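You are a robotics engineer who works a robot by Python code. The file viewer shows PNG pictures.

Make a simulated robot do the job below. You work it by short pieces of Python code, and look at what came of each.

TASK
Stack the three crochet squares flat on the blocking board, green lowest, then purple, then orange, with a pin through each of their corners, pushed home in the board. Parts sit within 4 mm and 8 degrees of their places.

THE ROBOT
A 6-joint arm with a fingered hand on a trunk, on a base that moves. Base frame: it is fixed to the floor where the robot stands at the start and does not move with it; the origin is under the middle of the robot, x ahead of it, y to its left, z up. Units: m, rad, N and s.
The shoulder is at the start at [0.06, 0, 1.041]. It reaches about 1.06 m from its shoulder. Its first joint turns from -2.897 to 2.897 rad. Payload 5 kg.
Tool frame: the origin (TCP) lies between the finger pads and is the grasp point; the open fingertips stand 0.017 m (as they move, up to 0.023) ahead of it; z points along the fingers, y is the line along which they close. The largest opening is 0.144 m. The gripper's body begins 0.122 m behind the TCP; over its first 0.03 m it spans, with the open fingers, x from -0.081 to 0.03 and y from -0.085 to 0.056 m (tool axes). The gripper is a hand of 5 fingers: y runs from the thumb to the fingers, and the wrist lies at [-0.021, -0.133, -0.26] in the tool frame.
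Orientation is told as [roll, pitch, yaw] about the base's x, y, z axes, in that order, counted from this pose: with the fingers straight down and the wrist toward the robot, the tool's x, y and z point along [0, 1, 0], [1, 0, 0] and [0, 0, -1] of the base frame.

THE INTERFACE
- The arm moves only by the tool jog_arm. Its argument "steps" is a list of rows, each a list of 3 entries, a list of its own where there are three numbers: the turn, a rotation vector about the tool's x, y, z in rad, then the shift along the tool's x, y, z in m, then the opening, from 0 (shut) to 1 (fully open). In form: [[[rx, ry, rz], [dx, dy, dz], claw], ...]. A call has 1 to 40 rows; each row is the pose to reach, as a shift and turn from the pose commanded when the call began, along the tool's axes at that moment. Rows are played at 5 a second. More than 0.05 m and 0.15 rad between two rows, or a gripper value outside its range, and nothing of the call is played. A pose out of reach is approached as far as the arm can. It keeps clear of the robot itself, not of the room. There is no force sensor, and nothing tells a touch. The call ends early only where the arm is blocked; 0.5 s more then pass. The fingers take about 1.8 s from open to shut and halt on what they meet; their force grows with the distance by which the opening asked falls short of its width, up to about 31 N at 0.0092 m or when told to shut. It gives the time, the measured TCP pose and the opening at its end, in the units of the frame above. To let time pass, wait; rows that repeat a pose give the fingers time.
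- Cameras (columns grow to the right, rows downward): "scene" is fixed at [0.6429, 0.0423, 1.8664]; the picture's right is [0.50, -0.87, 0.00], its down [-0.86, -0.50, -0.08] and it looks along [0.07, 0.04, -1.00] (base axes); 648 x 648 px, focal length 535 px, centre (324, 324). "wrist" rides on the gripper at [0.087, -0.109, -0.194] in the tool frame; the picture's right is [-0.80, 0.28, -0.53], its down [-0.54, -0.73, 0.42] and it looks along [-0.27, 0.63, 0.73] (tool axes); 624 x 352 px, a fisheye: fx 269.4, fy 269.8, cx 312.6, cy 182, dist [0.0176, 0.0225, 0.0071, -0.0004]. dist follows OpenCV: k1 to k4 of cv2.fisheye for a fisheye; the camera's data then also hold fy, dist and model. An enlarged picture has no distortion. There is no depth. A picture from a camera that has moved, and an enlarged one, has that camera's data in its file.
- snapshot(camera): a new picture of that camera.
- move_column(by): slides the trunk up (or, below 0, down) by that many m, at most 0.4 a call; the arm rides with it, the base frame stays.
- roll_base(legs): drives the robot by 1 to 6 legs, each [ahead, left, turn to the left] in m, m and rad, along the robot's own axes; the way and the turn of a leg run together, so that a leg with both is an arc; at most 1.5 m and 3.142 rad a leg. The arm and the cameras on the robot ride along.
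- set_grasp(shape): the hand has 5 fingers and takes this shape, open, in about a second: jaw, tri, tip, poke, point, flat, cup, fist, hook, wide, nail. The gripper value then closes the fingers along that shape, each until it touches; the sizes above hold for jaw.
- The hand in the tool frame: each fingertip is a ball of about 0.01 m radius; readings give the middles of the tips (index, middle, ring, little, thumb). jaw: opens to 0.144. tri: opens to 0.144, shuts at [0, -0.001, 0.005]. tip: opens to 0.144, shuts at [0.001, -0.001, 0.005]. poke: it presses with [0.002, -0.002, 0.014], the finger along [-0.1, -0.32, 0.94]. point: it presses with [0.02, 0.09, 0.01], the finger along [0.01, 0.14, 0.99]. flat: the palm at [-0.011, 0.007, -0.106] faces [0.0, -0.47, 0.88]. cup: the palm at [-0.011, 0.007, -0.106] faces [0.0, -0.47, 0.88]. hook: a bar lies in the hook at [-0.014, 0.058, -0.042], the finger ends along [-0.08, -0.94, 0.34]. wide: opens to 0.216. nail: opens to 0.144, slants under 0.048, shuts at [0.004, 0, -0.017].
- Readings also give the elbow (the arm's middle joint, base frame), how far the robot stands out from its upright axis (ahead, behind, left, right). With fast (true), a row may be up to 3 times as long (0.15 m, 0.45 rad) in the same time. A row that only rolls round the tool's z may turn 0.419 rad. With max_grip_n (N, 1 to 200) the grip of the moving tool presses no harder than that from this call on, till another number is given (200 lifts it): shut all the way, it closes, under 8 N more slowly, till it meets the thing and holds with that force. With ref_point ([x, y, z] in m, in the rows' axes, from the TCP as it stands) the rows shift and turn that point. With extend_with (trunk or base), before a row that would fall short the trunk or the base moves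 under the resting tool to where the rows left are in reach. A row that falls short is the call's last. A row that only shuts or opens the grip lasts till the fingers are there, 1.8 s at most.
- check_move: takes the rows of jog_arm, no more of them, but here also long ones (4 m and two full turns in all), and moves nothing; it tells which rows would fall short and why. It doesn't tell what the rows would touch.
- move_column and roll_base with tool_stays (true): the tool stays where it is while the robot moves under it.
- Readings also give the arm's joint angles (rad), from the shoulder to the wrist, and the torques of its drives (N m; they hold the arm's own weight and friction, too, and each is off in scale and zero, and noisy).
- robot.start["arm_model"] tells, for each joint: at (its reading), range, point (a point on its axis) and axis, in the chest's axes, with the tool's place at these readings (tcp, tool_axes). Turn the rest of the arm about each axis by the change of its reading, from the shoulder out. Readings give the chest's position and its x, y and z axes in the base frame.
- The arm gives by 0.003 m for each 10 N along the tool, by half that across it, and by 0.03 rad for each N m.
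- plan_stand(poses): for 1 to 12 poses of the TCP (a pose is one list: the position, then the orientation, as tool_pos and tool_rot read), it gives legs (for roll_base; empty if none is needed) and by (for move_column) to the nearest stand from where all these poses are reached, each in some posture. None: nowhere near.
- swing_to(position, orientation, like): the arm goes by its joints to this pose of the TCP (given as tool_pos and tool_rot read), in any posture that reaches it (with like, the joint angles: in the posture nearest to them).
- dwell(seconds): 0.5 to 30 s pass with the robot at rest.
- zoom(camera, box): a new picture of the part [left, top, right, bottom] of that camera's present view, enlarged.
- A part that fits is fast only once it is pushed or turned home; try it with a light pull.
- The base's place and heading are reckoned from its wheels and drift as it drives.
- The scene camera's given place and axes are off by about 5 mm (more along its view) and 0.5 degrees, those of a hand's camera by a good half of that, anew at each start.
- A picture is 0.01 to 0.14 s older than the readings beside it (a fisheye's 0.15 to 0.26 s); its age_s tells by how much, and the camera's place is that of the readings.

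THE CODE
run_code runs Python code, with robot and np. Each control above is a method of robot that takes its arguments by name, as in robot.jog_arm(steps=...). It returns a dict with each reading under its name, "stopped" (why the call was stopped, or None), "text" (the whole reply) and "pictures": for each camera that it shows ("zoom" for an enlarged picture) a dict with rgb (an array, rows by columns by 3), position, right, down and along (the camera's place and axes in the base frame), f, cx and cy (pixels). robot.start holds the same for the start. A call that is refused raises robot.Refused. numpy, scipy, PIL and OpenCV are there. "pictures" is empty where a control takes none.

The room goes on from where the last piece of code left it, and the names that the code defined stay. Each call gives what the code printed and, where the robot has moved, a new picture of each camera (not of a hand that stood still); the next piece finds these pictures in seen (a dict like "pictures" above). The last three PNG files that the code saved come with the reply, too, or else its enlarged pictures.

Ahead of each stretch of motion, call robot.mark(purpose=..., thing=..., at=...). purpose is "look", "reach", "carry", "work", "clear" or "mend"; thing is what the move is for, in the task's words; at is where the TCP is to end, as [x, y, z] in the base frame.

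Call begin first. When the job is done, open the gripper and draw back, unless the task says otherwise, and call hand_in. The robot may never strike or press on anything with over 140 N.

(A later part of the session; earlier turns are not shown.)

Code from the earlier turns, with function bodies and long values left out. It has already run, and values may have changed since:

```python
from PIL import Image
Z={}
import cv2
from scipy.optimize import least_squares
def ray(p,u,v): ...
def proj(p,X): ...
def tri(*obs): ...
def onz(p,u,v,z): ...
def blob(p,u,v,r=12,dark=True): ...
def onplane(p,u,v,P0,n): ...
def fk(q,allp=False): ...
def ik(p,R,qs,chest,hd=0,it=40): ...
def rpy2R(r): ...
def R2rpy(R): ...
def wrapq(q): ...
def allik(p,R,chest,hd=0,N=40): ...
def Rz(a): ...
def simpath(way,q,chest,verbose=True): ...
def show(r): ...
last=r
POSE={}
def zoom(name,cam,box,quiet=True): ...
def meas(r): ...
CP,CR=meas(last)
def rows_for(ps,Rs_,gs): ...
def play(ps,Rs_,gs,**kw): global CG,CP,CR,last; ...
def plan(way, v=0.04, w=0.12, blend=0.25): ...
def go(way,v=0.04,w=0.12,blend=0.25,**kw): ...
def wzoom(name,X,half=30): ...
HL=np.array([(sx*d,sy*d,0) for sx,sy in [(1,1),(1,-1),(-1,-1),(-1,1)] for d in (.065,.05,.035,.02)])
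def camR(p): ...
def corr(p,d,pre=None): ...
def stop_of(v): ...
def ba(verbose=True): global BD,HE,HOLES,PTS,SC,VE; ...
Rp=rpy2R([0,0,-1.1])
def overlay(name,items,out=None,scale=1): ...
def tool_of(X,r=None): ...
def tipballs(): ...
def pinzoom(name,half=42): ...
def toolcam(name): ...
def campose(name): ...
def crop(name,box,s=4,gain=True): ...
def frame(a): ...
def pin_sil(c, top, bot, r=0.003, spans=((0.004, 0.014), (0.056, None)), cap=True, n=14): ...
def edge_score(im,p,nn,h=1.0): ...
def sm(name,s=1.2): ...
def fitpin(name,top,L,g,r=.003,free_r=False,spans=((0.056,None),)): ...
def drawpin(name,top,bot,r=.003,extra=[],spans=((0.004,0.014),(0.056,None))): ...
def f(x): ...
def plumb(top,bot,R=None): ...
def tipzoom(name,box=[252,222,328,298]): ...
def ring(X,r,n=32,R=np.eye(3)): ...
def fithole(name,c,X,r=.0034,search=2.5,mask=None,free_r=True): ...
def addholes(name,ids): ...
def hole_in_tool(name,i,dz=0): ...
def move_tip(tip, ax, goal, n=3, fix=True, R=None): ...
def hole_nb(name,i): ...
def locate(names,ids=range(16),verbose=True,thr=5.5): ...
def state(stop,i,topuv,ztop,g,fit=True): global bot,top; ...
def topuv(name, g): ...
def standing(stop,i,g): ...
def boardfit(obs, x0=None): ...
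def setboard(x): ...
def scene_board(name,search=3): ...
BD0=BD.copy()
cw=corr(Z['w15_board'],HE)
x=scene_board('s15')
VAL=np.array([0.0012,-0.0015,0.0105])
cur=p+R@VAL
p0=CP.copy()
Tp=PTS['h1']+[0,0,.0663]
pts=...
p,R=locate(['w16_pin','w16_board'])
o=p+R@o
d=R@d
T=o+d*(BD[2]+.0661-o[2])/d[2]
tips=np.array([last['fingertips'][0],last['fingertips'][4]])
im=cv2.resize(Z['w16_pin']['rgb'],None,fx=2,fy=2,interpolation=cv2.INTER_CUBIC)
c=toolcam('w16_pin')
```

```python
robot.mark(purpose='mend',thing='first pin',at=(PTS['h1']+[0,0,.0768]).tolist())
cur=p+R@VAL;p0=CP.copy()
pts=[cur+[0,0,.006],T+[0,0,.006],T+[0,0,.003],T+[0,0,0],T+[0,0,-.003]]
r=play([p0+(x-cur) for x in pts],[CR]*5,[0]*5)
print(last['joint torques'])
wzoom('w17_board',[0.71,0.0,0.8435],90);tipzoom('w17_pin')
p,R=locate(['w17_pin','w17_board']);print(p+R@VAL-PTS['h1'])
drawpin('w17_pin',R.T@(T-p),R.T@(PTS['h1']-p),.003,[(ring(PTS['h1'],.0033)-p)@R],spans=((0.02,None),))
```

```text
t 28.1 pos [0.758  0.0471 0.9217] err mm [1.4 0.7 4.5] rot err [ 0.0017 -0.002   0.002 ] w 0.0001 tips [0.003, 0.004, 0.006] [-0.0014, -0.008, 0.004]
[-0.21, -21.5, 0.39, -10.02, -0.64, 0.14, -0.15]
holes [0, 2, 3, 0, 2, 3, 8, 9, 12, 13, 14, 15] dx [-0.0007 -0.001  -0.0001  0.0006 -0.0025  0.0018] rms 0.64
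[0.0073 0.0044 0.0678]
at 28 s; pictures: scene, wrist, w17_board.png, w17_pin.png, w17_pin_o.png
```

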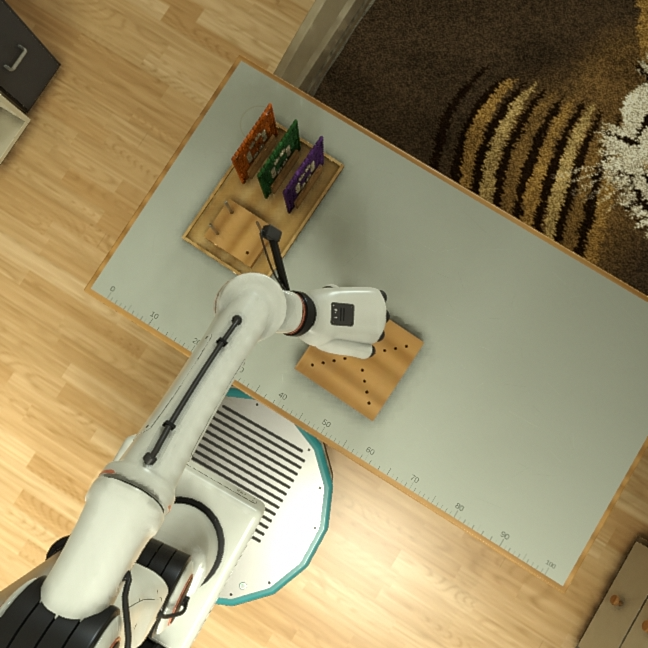

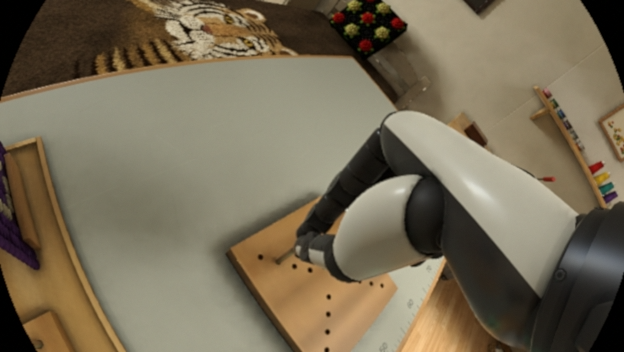

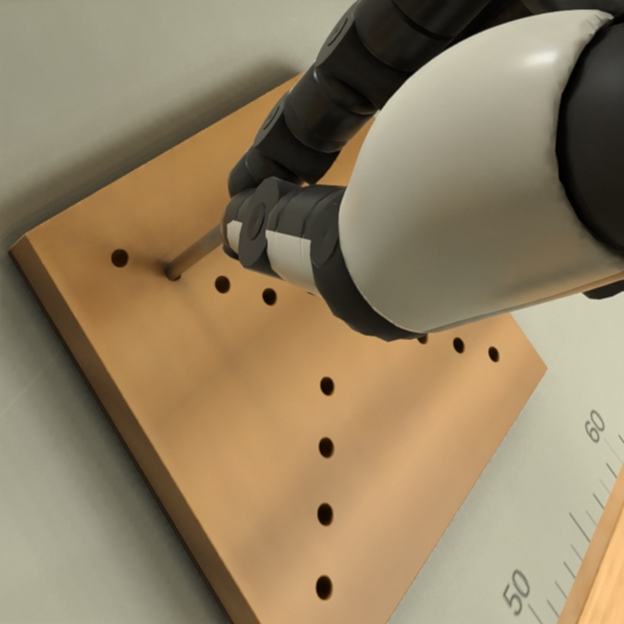

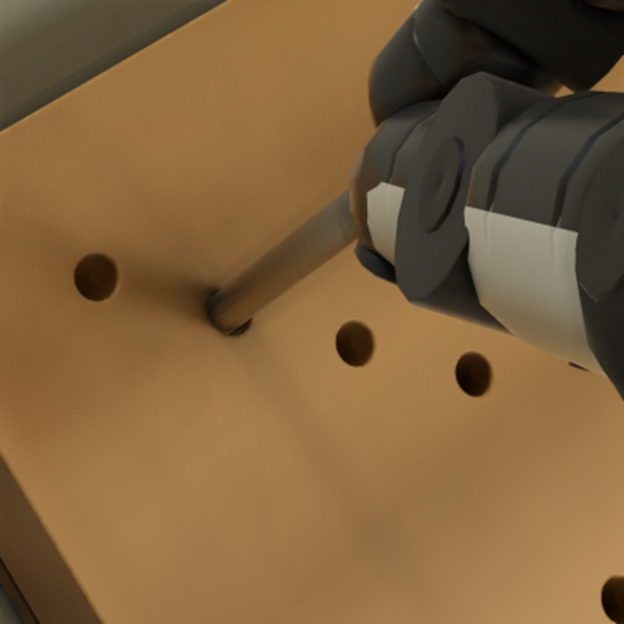

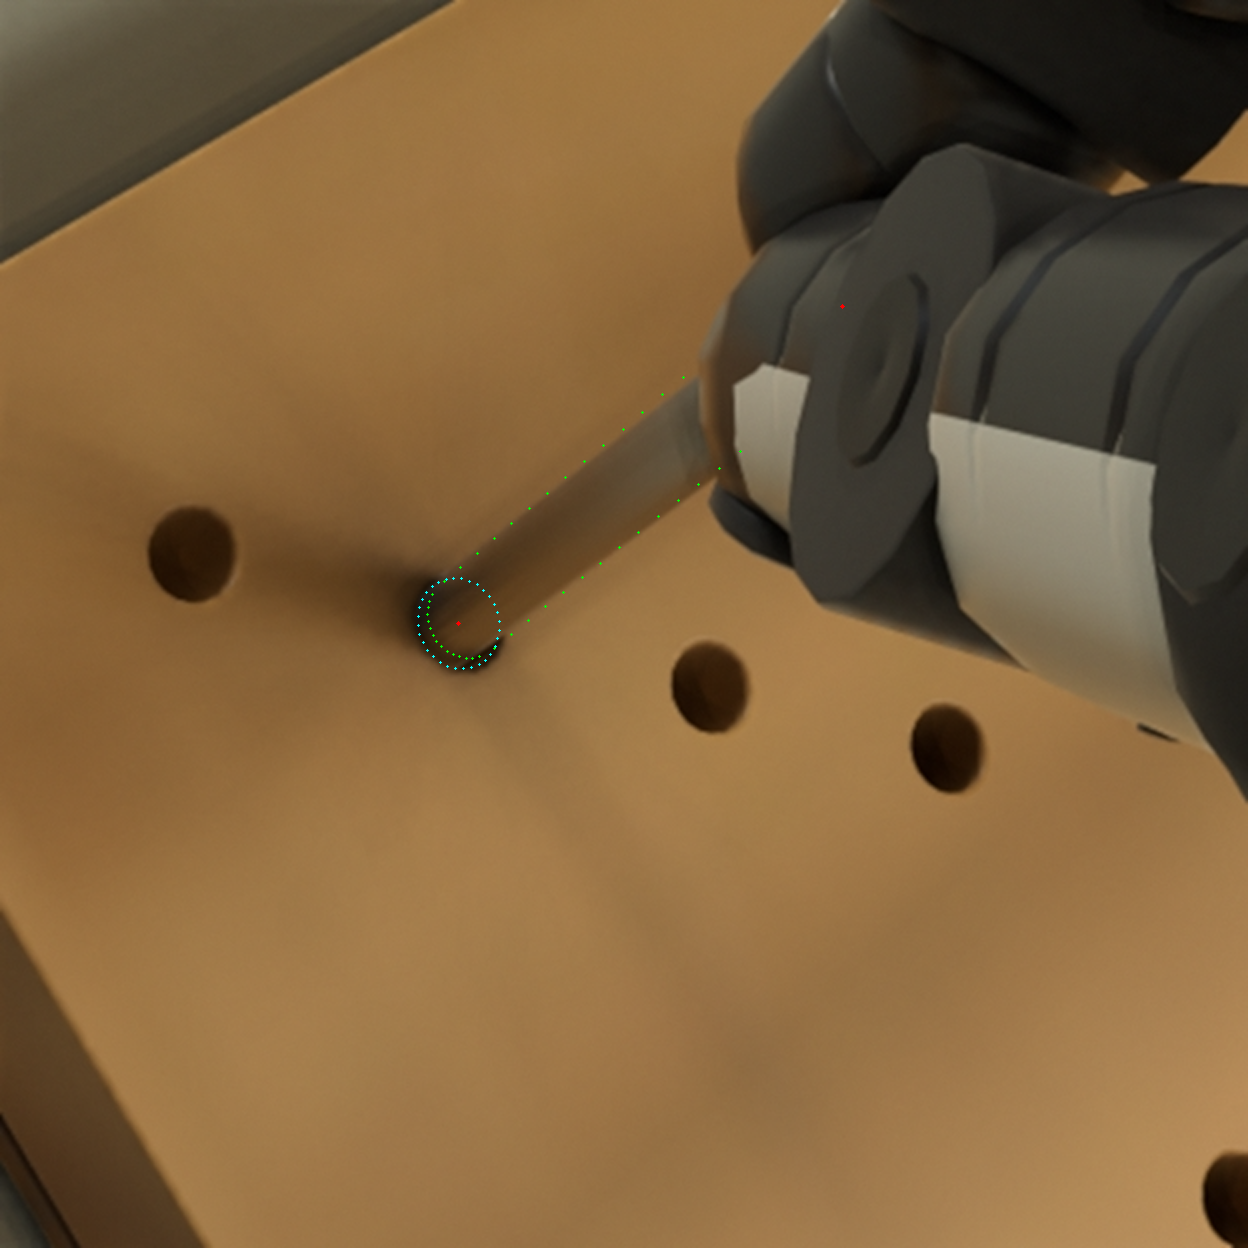

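```python
robot.mark(purpose='work',thing='first pin',at=(PTS['h1']+[0,0,.0768]).tolist())
p0=CP.copy();s=np.array([-.005,-.0036,0])
r=play([p0+s*.5,p0+s,p0+s-[0,0,.002],p0+s-[0,0,.004],p0+s-[0,0,.006]],[CR]*5,[0]*5)
print(last['joint torques'])
wzoom('w18_board',[0.71,0.0,0.8435],90);tipzoom('w18_pin')
p,R=locate(['w18_pin','w18_board']);print(p+R@VAL-PTS['h1'])
drawpin('w18_pin',R.T@(Tp-p),R.T@(PTS['h1']-p),.003,[(ring(PTS['h1'],.0033)-p)@R],spans=((0.02,None),))
```

```text
t 29.6 pos [0.7526 0.0438 0.9133] err mm [1.  1.  2.1] rot err [ 0.0008 -0.0025  0.003 ] w 0.0001 tips [0.0033, 0.0037, 0.0048] [-0.0011, -0.0103, 0.0042]
[2.03, -24.19, 0.16, -10.78, -1.04, 1.48, -0.21]
holes [0, 2, 3, 0, 2, 6, 8, 9, 12, 13, 14, 15] dx [ 0.0009 -0.0008  0.0008  0.0003 -0.0031  0.0028] rms 0.63
[0.0036 0.0018 0.0602]
at 30 s; pictures: scene, wrist, w18_board.png, w18_pin.png, w18_pin_o.png
```

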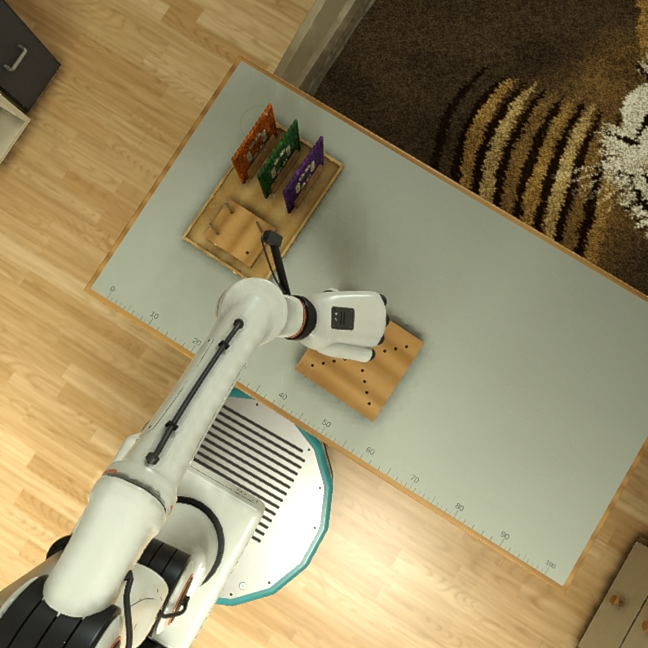

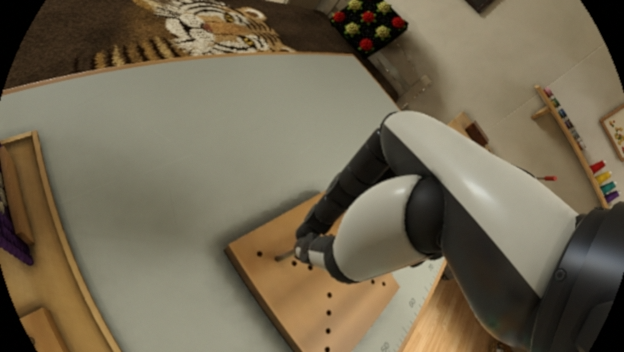

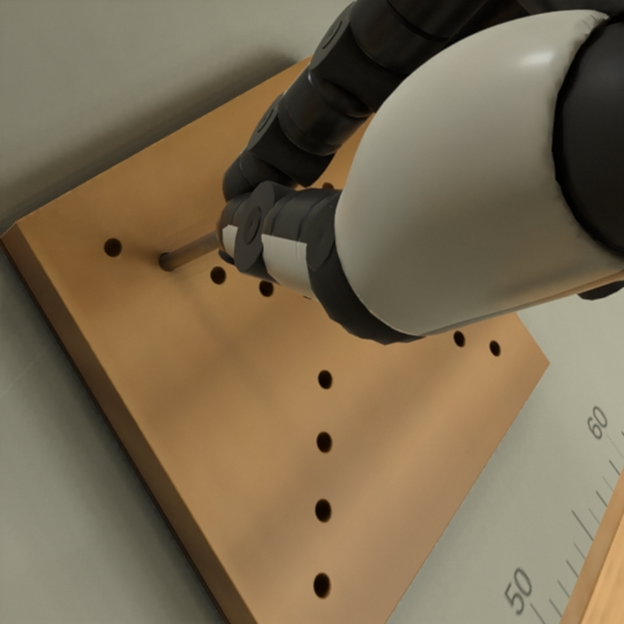

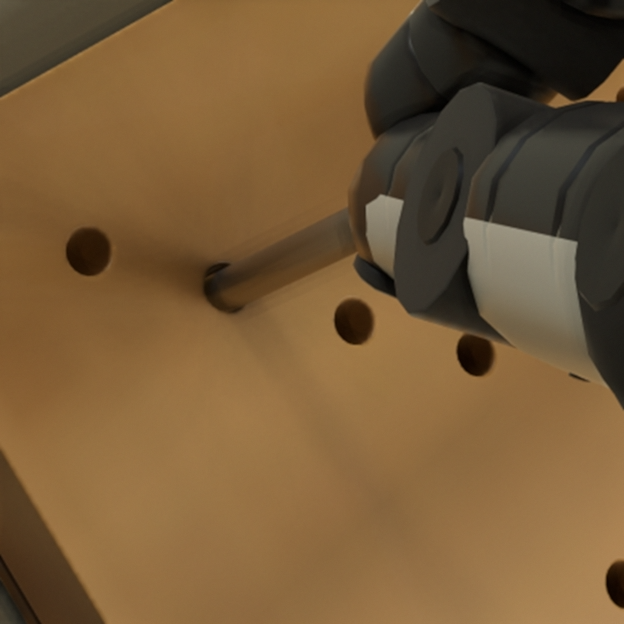

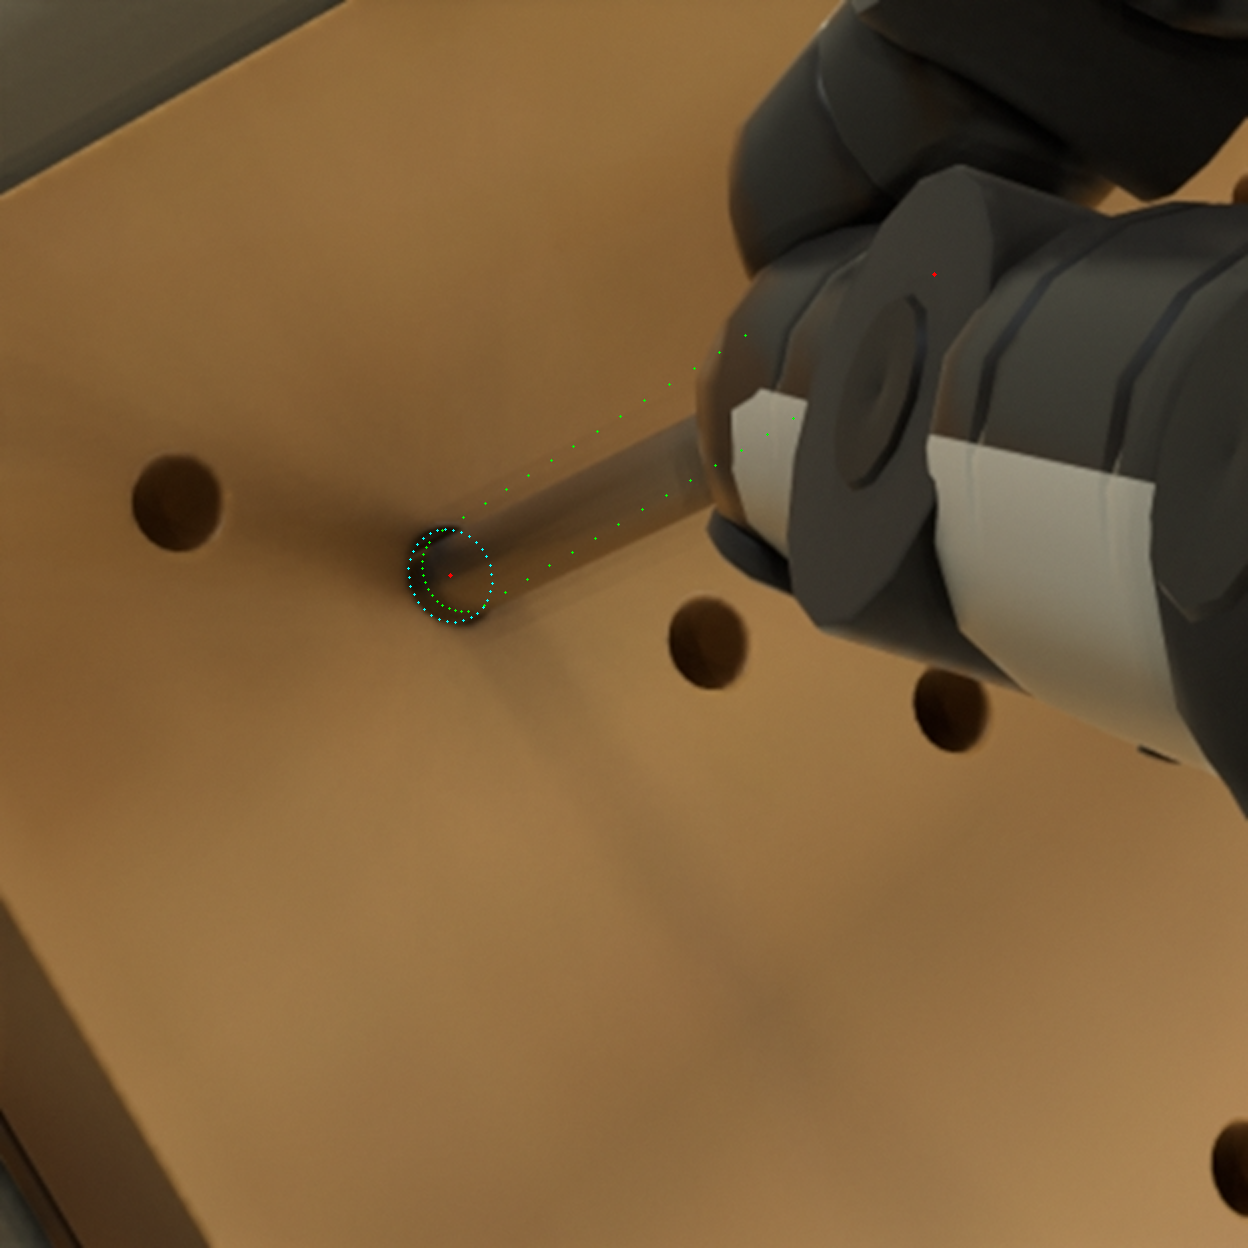

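```python
B=PTS['Bt']
robot.mark(purpose='reach',thing='second pin',at=[B[0],B[1],0.893])
p0=CP.copy()
r=go([(p0+[0.002,0.001,0.045],CR,0.1),([B[0]-.004,B[1]-.05,0.965],Rp,0.2),([B[0],B[1],0.938],Rp,0.16)],v=0.035)
wzoom('w19_pins',[0.785,0.33,0.875],70)
x=scene_board('s19');setboard(x)
overlay('w19_pins',[('ring',PTS[k+'t'],.0016,(255,0,0)) for k in 'ABC']+[('ring',PTS[k+'b'],.0035,(255,0,0)) for k in 'ABCD'])
```

```text
t 33.2 pos [0.7682 0.3535 0.9368] err mm [-0.5 -0.5 -1.2] rot err [0.0018 0.0009 0.005 ] w 0.0224 tips [0.0006, 0.0218, 0.0062] [-0.0001, -0.023, 0.0036]
[0, 2, 3, 4, 5, 6, 7, 8, 9, 10, 11, 12, 13, 14, 15]
board [ 0.6949 -0.005  -0.0738] rms 0.09 15
at 33 s; pictures: scene, wrist, w19_pins.png, s19.png, w19_pins_o.png
```

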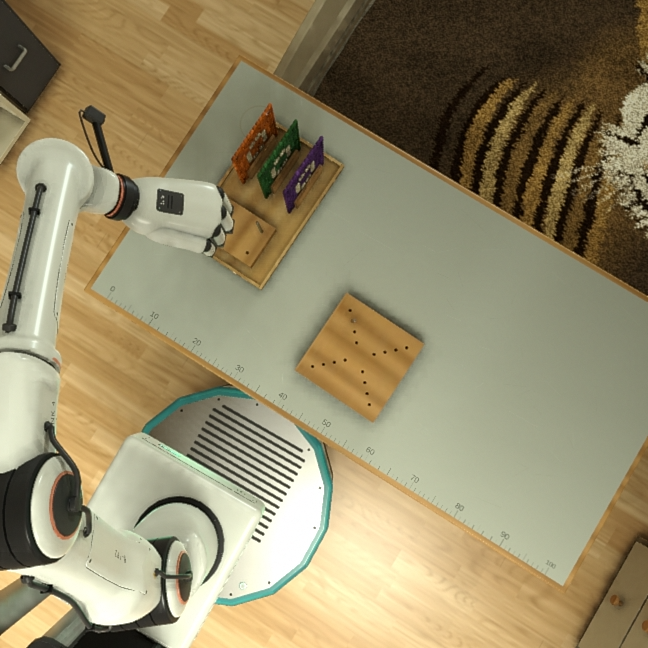

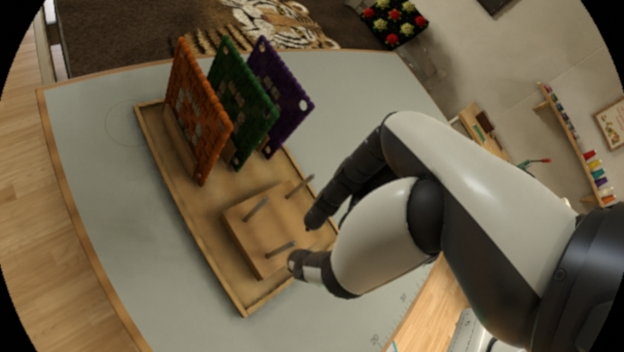

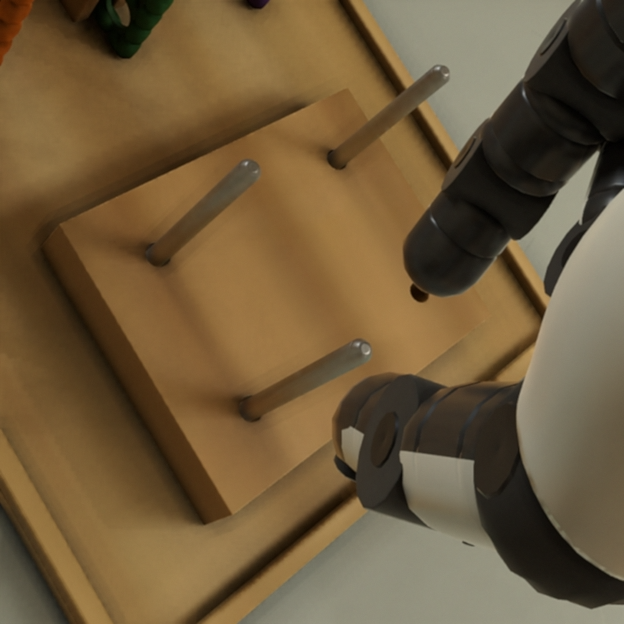

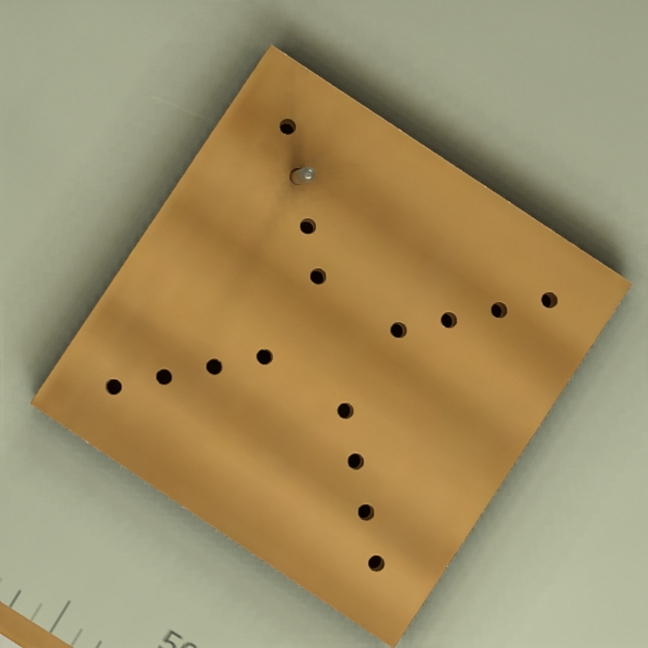

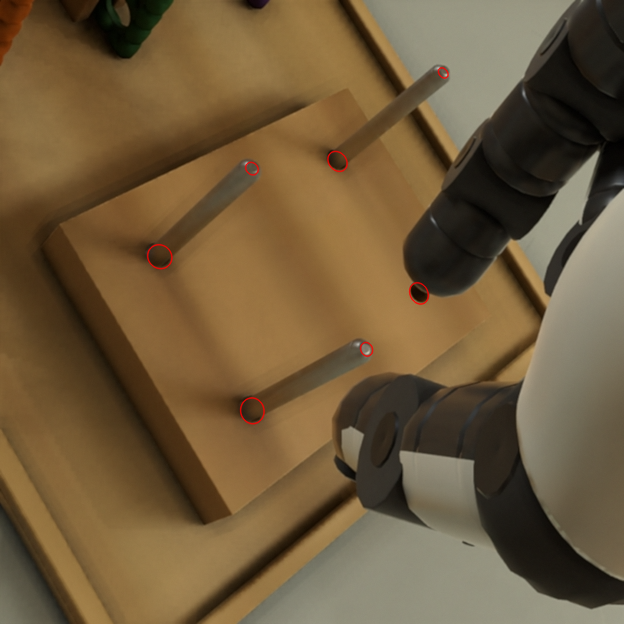

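```python
print('pin1 top',(onz(corr(Z['s19'],SC),308.5,174.5,BD[2]+.0663)-PTS['h1'])*1e3)
AIM=np.array([0.001,-0.0003])
def descend_on(name,uv,ztop=0.9092,zt=0.893):
    p,R=campose(name);p1,R1=POSE[name];p=(p+p1)/2
    o,d=ray(toolcam(name),*uv);o=p+R@o;d=R@d;T=o+d*(ztop-o[2])/d[2]
    goal=np.r_[T[:2],zt]-R@np.r_[AIM,0];print('pin',T,'in tool',R.T@(T-p),'move',goal-p)
    return go([(CP+goal-p,CR,0.11)],v=0.015)
r=descend_on('w19_pins',(365.5,349.5))
tipzoom('w20_pin')
```

```text
pin1 top [-4.0359 -3.5417 66.3   ]
pin [0.7688 0.3536 0.9092] in tool [0.0003 0.0007 0.0276] move [-0.0001 -0.0012 -0.0438]
t 34.5 pos [0.7688 0.3496 0.8937] err mm [ 0.2 -3.2 -0.5] rot err [-0.0009  0.0018  0.005 ] w 0.0158 tips [0.002, 0.0094, 0.0026] [0.0011, -0.0117, 0.0023]
at 34 s; pictures: scene, wrist, w20_pin.png
```

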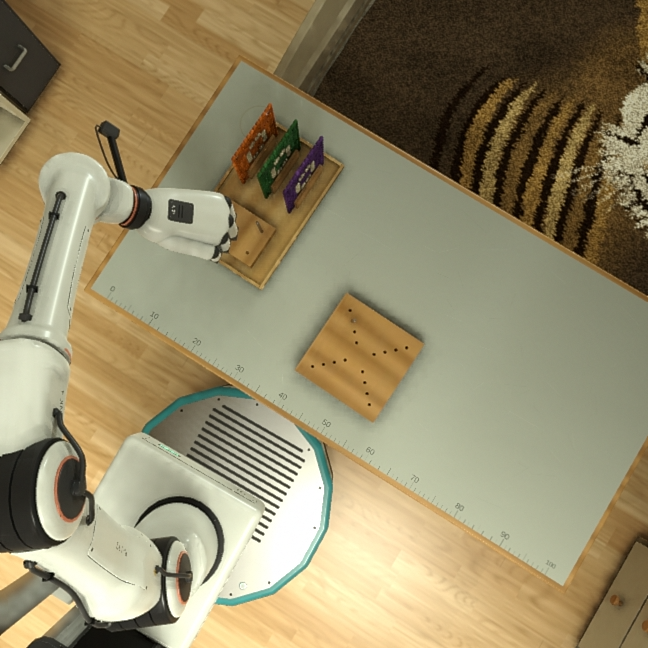

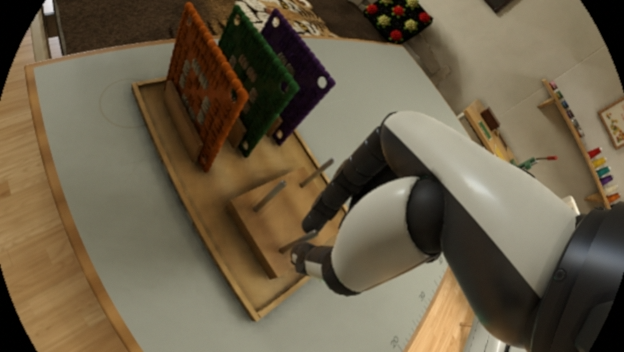

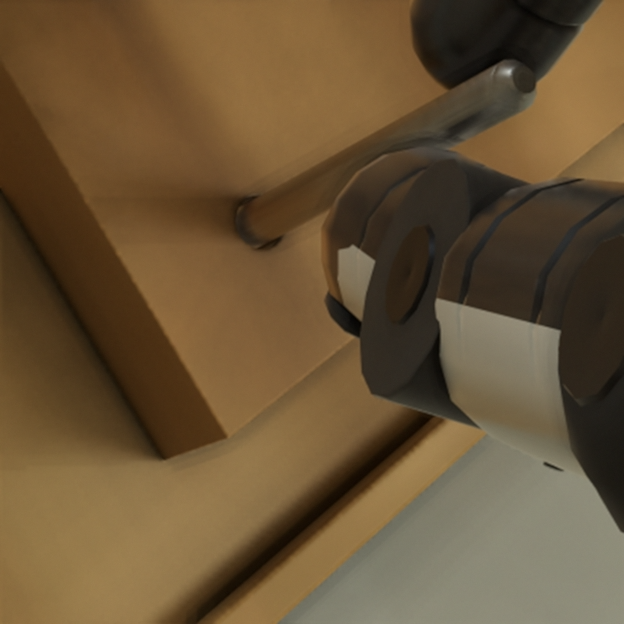

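```python
r=robot.snapshot(camera='wrist');print(r['text'])
tipzoom('w20_pin')
c=toolcam('w20_pin');print(onz(c,523,78,-0.0155),onz(c,258,223,0.049))
```

```text
taken
[ 0.0021 -0.0023 -0.0155] [ 0.0023 -0.0038  0.049 ]
at 34 s; pictures: w20_pin.png
```

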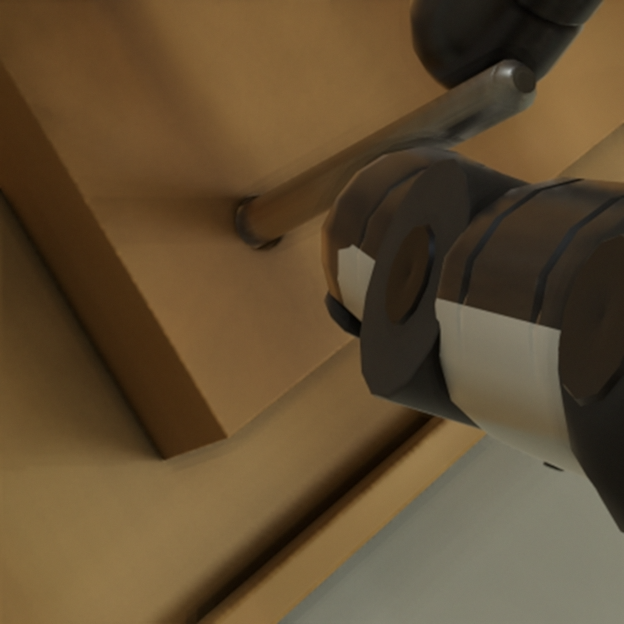

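```python
p0=CP.copy()+[0,0.0024,0]
r=play([p0,p0,p0],[CR]*3,[0.11,0,0],max_grip_n=12)
tipzoom('w21_pin')
```

```text
t 36.2 pos [0.7679 0.3532 0.8932] err mm [-0.7 -2.  -1. ] rot err [0.    0.    0.005] w 0.0044 tips [0.0017, 0.0065, 0.0038] [-0.0006, -0.0077, 0.002]
at 36 s; pictures: scene, wrist, w21_pin.png
```

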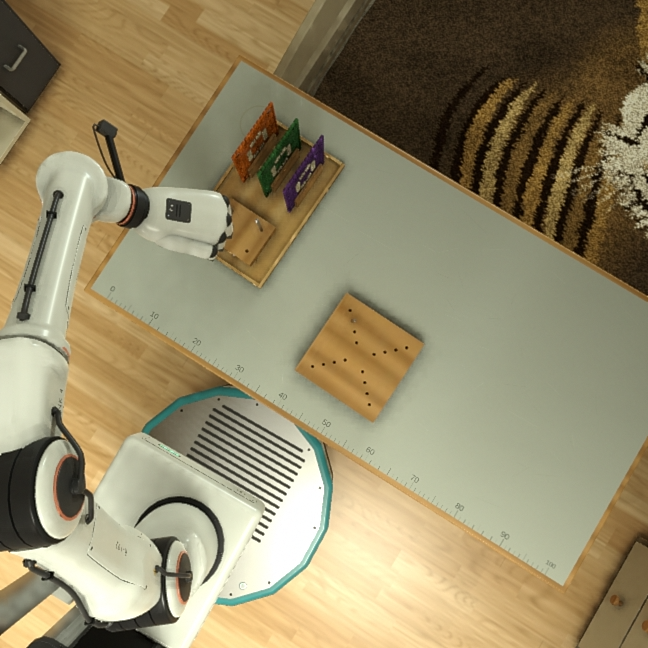

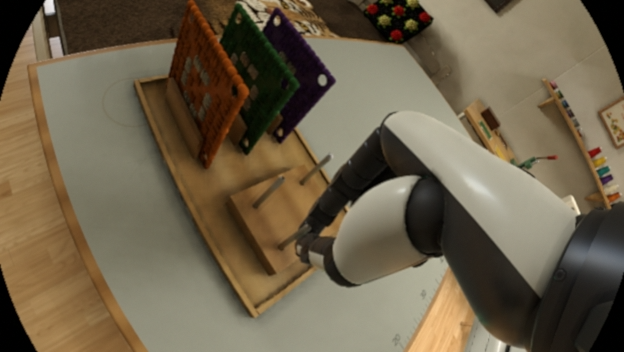

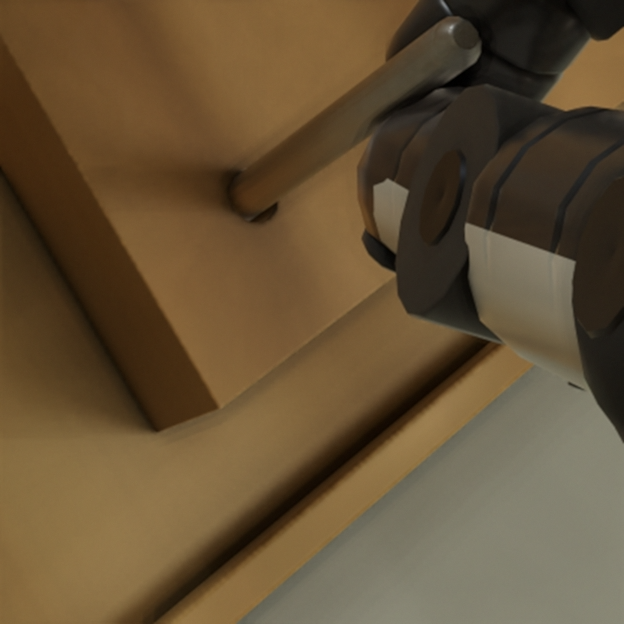

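```python
robot.mark(purpose='mend',thing='second pin',at=[B[0]+.005,B[1]+.003,0.893])
p0=CP.copy()
r=play([p0,p0+CR[:,0]*.002,p0+CR[:,0]*.004,p0+CR[:,0]*.004],[CR]*4,[0.15]*4)
tipzoom('w22_pin');wzoom('w22_pins',[0.785,0.33,0.875],70)
```

```text
t 38.0 pos [0.7704 0.3554 0.8927] err mm [-1.8 -1.6 -1.5] rot err [-0.0009  0.0018  0.005 ] w 0.0191 tips [0.0002, 0.0203, 0.0061] [-0.0003, -0.0217, 0.0049]
at 38 s; pictures: scene, wrist, w22_pin.png, w22_pins.png
```

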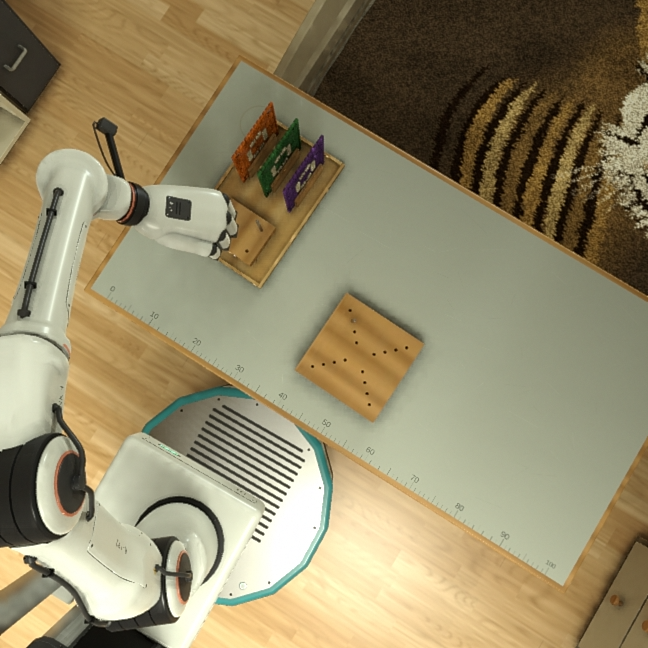

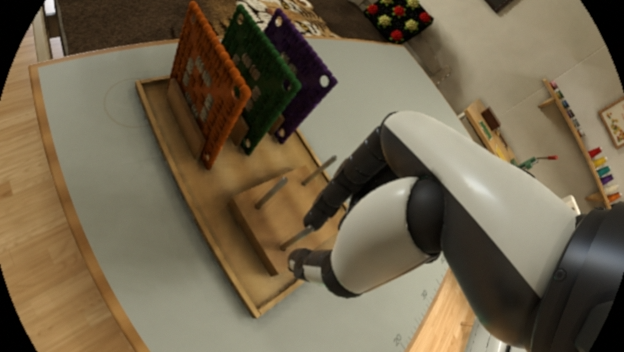

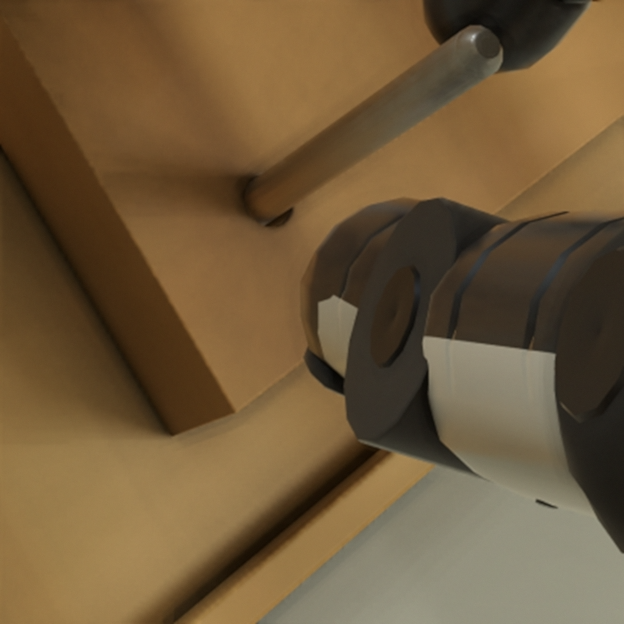

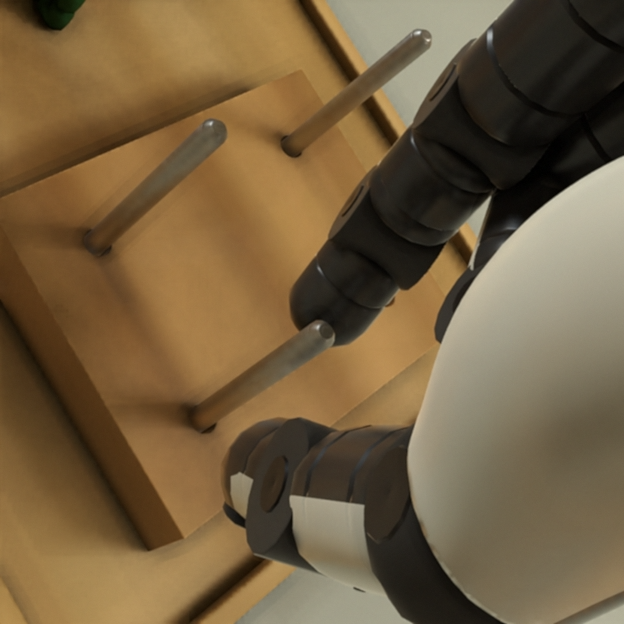

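```python
def pin_at_pinch(name,tuv,muv,ztop=0.9092,zm=0.8445):
    p=(campose(name)[0]+POSE[name][0])/2;c=toolcam(name)
    t=onz(c,*topuv(name,tuv),p[2]-ztop);m=onz(c,*muv,p[2]-zm)
    x=t+(m-t)*(0.003-t[2])/(m[2]-t[2]);print('tcp z',p[2].round(4),'top',t,'mouth',m,'pinch',x);return t,m,x
t,m,x=pin_at_pinch('w22_pin',(486.5,44.5),(266,199))
AIM=np.array([0.0001,-0.0005])
d=CR@np.r_[x[:2]-AIM,0];p0=CP.copy()
r=play([p0+d*.6,p0+d,p0+d],[CR]*3,[0.15]*3)
tipzoom('w23_pin')
```

```text
tcp z 0.8922 top [ 0.0081 -0.002  -0.017 ] mouth [ 0.003  -0.0008  0.0477] pinch [ 0.0065 -0.0016  0.003 ]
t 38.7 pos [0.776  0.3606 0.8933] err mm [-1.4 -0.3 -0.9] rot err [-0.0027  0.0009  0.001 ] w 0.0191 tips [0.0002, 0.0203, 0.0061] [-0.0003, -0.0217, 0.0049]
at 39 s; pictures: scene, wrist, w23_pin.png
```

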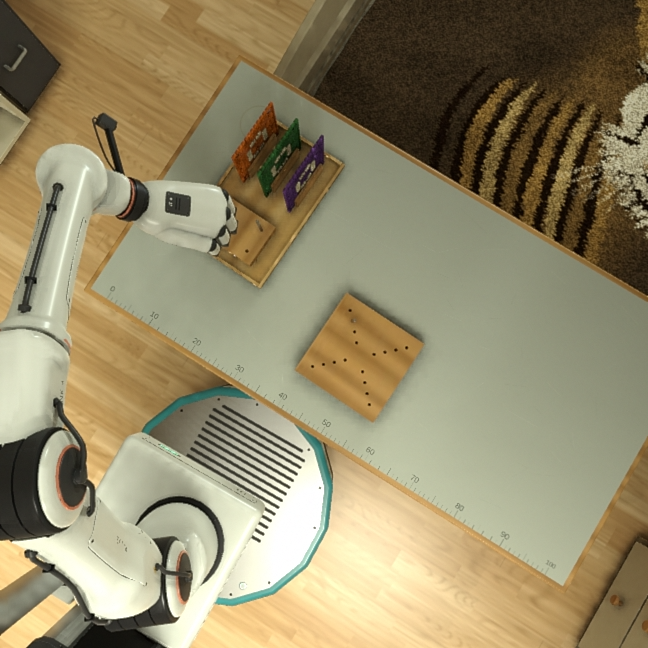

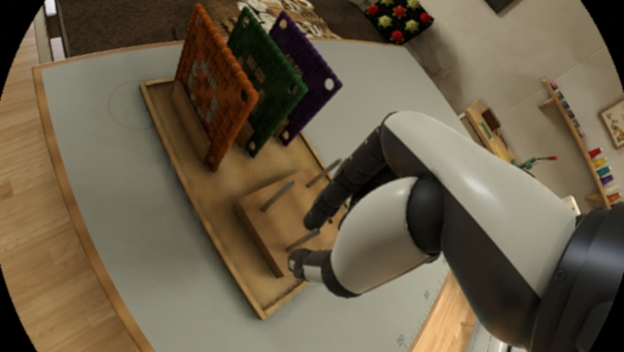

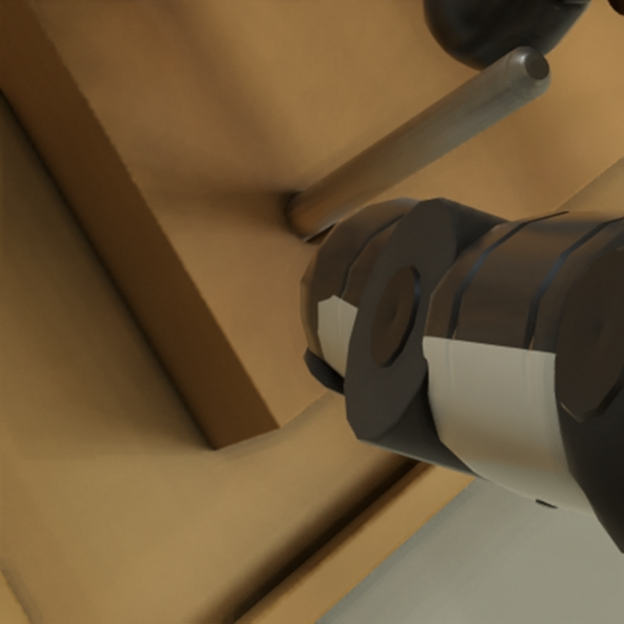

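```python
t,m,x=pin_at_pinch('w23_pin',(535,66),(309,214))
if abs(x[0]-AIM[0])<0.0006:
    robot.mark(purpose='reach',thing='second pin',at=last['tool_pos'])
    r=play([CP]*2,[CR]*2,[0,0],max_grip_n=7)
    tipzoom('w24_pin')
```

```text
tcp z 0.893 top [ 0.0012 -0.0005 -0.0162] mouth [-0.0039  0.0008  0.0485] pinch [-0.0003 -0.0001  0.003 ]
t 40.0 pos [0.7787 0.3594 0.893 ] err mm [ 1.3 -1.5 -1.2] rot err [-0.0009 -0.0005  0.002 ] w 0.0006 tips [0.0011, 0.0105, 0.0057] [-0.0002, -0.0128, 0.004]
at 40 s; pictures: scene, wrist, w24_pin.png
```

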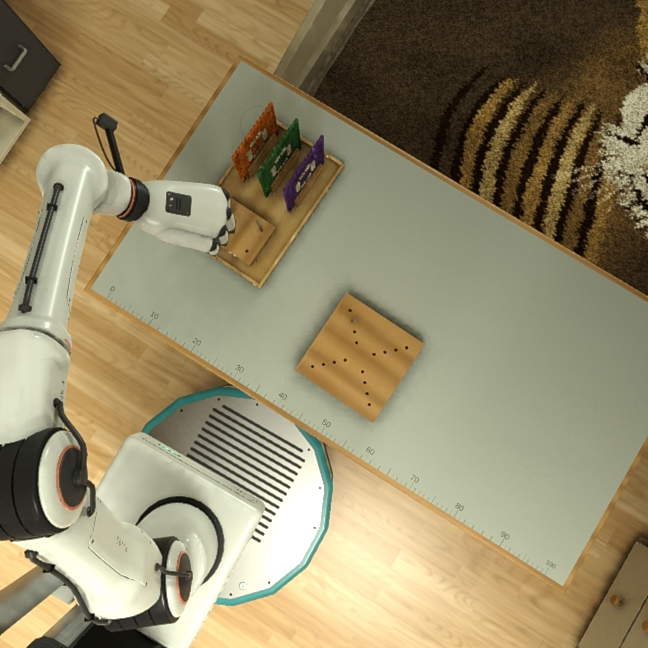

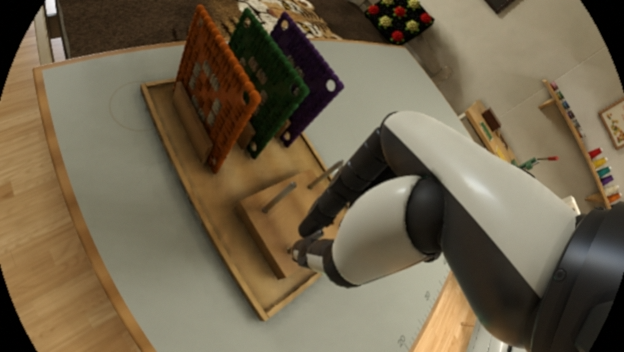

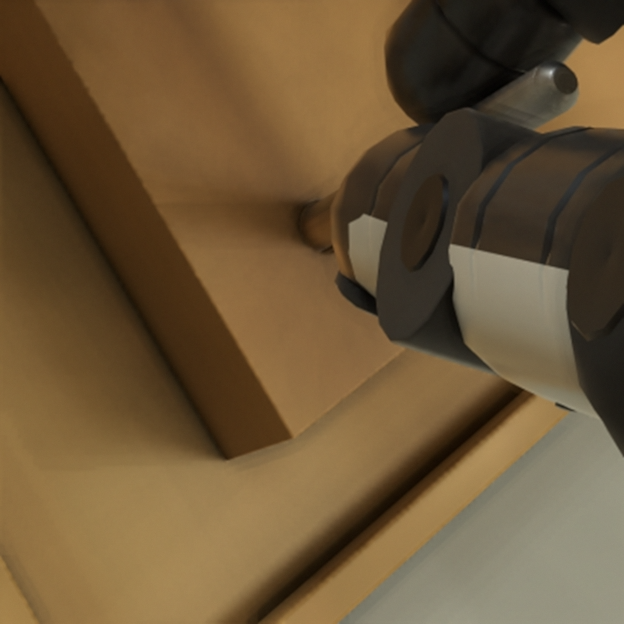

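```python
t,m,x=pin_at_pinch('w24_pin',(563,79),(322,225))
last=robot.dwell(seconds=0.5);show(last)
tipzoom('w25_pin')
```

```text
tcp z 0.8932 top [-0.0029  0.0001 -0.016 ] mouth [-0.0063  0.0004  0.0487] pinch [-0.0039  0.0002  0.003 ]
stopped None
clock 40.5
tool_pos [0.7788, 0.3597, 0.8931]
tool_rot [0.0, -0.001, -1.098]
grip_width 0.0001
fingertips [[0.0011, 0.0105, 0.0057], [-0.0119, -0.0043, -0.0775], [-0.0347, -0.0094, -0.0894], [-0.0521, -0.0103, -0.097], [-0.0012, -0.0123, 0.0049]]
joint angles [-0.641, 0.511, 0.0, 1.595, -1.105, 1.478, 1.609]
chest position [0.1759, 0.1203, 1.0417]
robot x, y, heading [0.1721, 0.1176, 0.006]
at 41 s; pictures: scene, wrist, w25_pin.png
```

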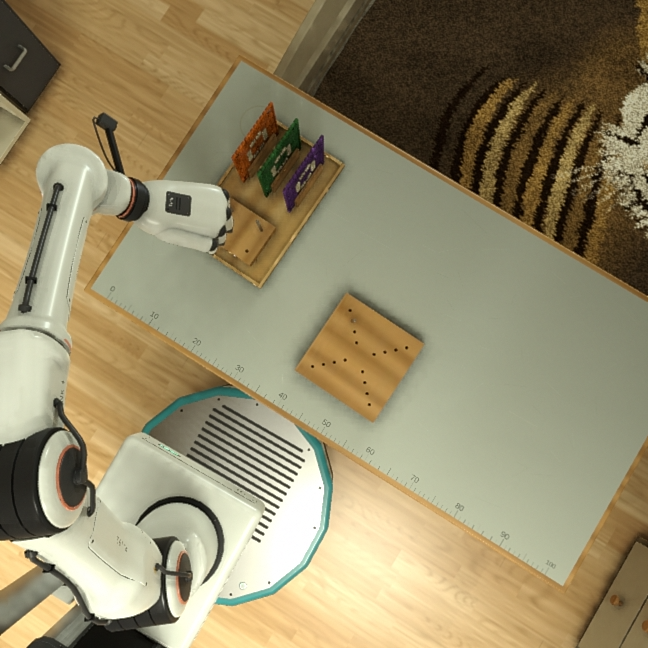

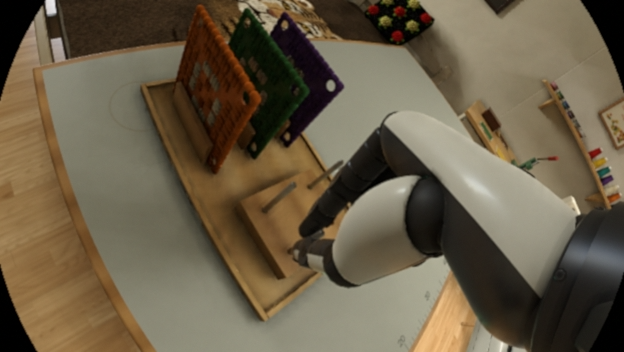

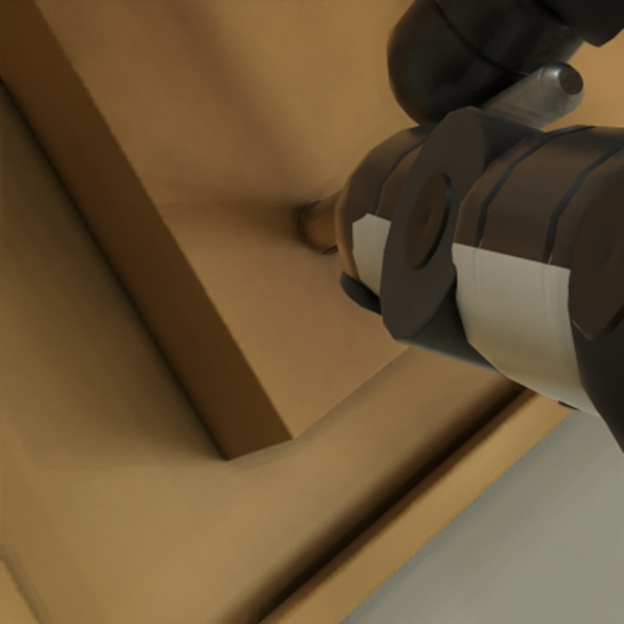

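```python
robot.mark(purpose='mend',thing='second pin',at=[0.776,0.358,0.893])
p0=CP.copy();d=-CR[:,0]*0.0026
r=play([p0]+[p0+d]*5,[CR]*6,[0.1]*6)
tipzoom('w26_pin')
```

```text
t 42.9 pos [0.7752 0.3593 0.8924] err mm [ 0.1 -0.4 -1.8] rot err [-0.0009 -0.0005  0.002 ] w 0.0123 tips [0.0016, 0.0173, 0.0058] [-0.0005, -0.0195, 0.004]
at 43 s; pictures: scene, wrist, w26_pin.png
```

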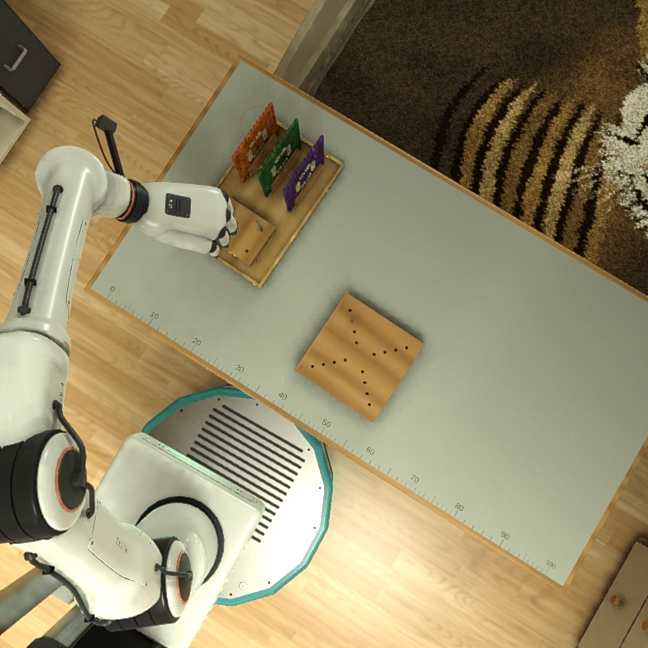

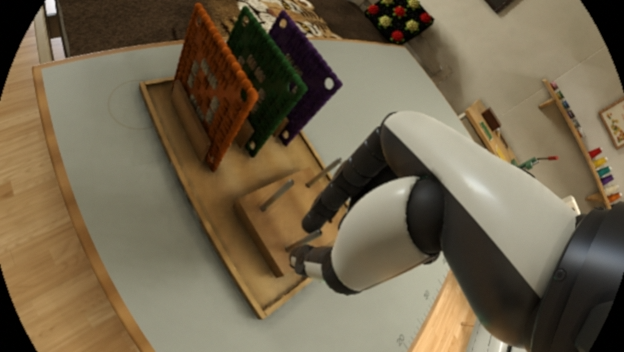

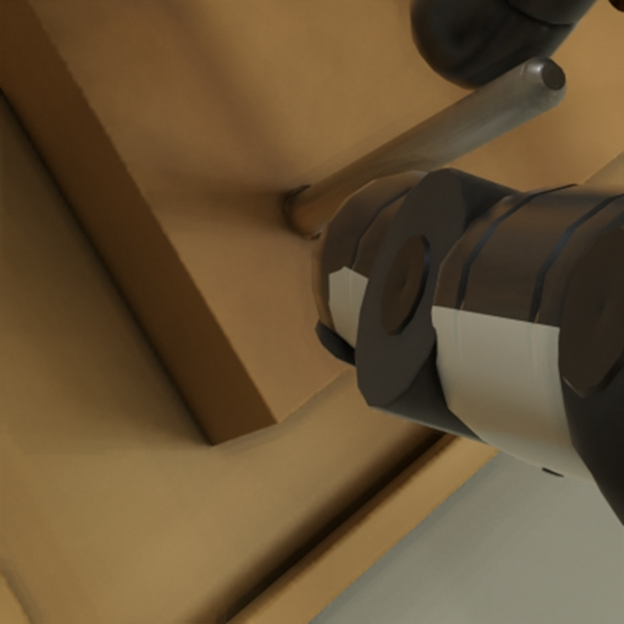

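```python
t,m,x=pin_at_pinch('w26_pin',(552,75),(306,212))
# index ball from its outline
def fitball(name,g,r=0.0088,arc=(2.0,4.2)):
    c=toolcam(name);im=sm(name,1.0)
    def outline(X,rr):
        dd=X-c['position'];dd/=np.linalg.norm(dd);a=c['right']-dd*(c['right']@dd);a/=np.linalg.norm(a);b=np.cross(dd,a)
        th=np.linspace(*arc,30);return proj(c,X+rr*(np.outer(np.cos(th),a)+np.outer(np.sin(th),b)))
    def f(x):
        X=np.r_[x[:2]*1e-3,g[2]];p=outline(X,r);q=outline(X,r+1e-4)-p
        return -edge_score(im,p,q/np.linalg.norm(q,axis=1)[:,None],h=2).mean()
    best=min((np.array(g[:2])*1e3+[a,b] for a in np.arange(-4,4,.2) for b in np.arange(-4,4,.2)),key=f)
    return best.round(2),round(-f(best),1)
for n,g in [('w7_pin',(0.001,.0102,.004)),('w25_pin',(.001,.0105,.0055)),('w16_pin',(.002,.005,.005)),('w26_pin',(.001,.0173,.0058)),('w20_pin',(.001,.017,.0055))]:
    print(n,fitball(n,g,arc=(1.7,3.4)))
Image.fromarray((255*(np.hstack([Z[n]['rgb'][0:330,300:624] for n in ['w7_pin','w25_pin','w26_pin','w20_pin']])/255)**.6).astype(np.uint8)).save('c.png')
```

```text
tcp z 0.8922 top [-0.0008 -0.001  -0.017 ] mouth [-0.0031  0.0005  0.0477] pinch [-0.0015 -0.0005  0.003 ]
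w7_pin (array([1. , 8.8]), np.float64(6.0))
w25_pin (array([1. , 7.7]), np.float64(7.4))
w16_pin (array([2.2, 4.2]), np.float64(3.8))
w26_pin (array([ 0. , 15.1]), np.float64(8.6))
w20_pin (array([ 0. , 14.2]), np.float64(6.6))
at 43 s; pictures: c.png
```

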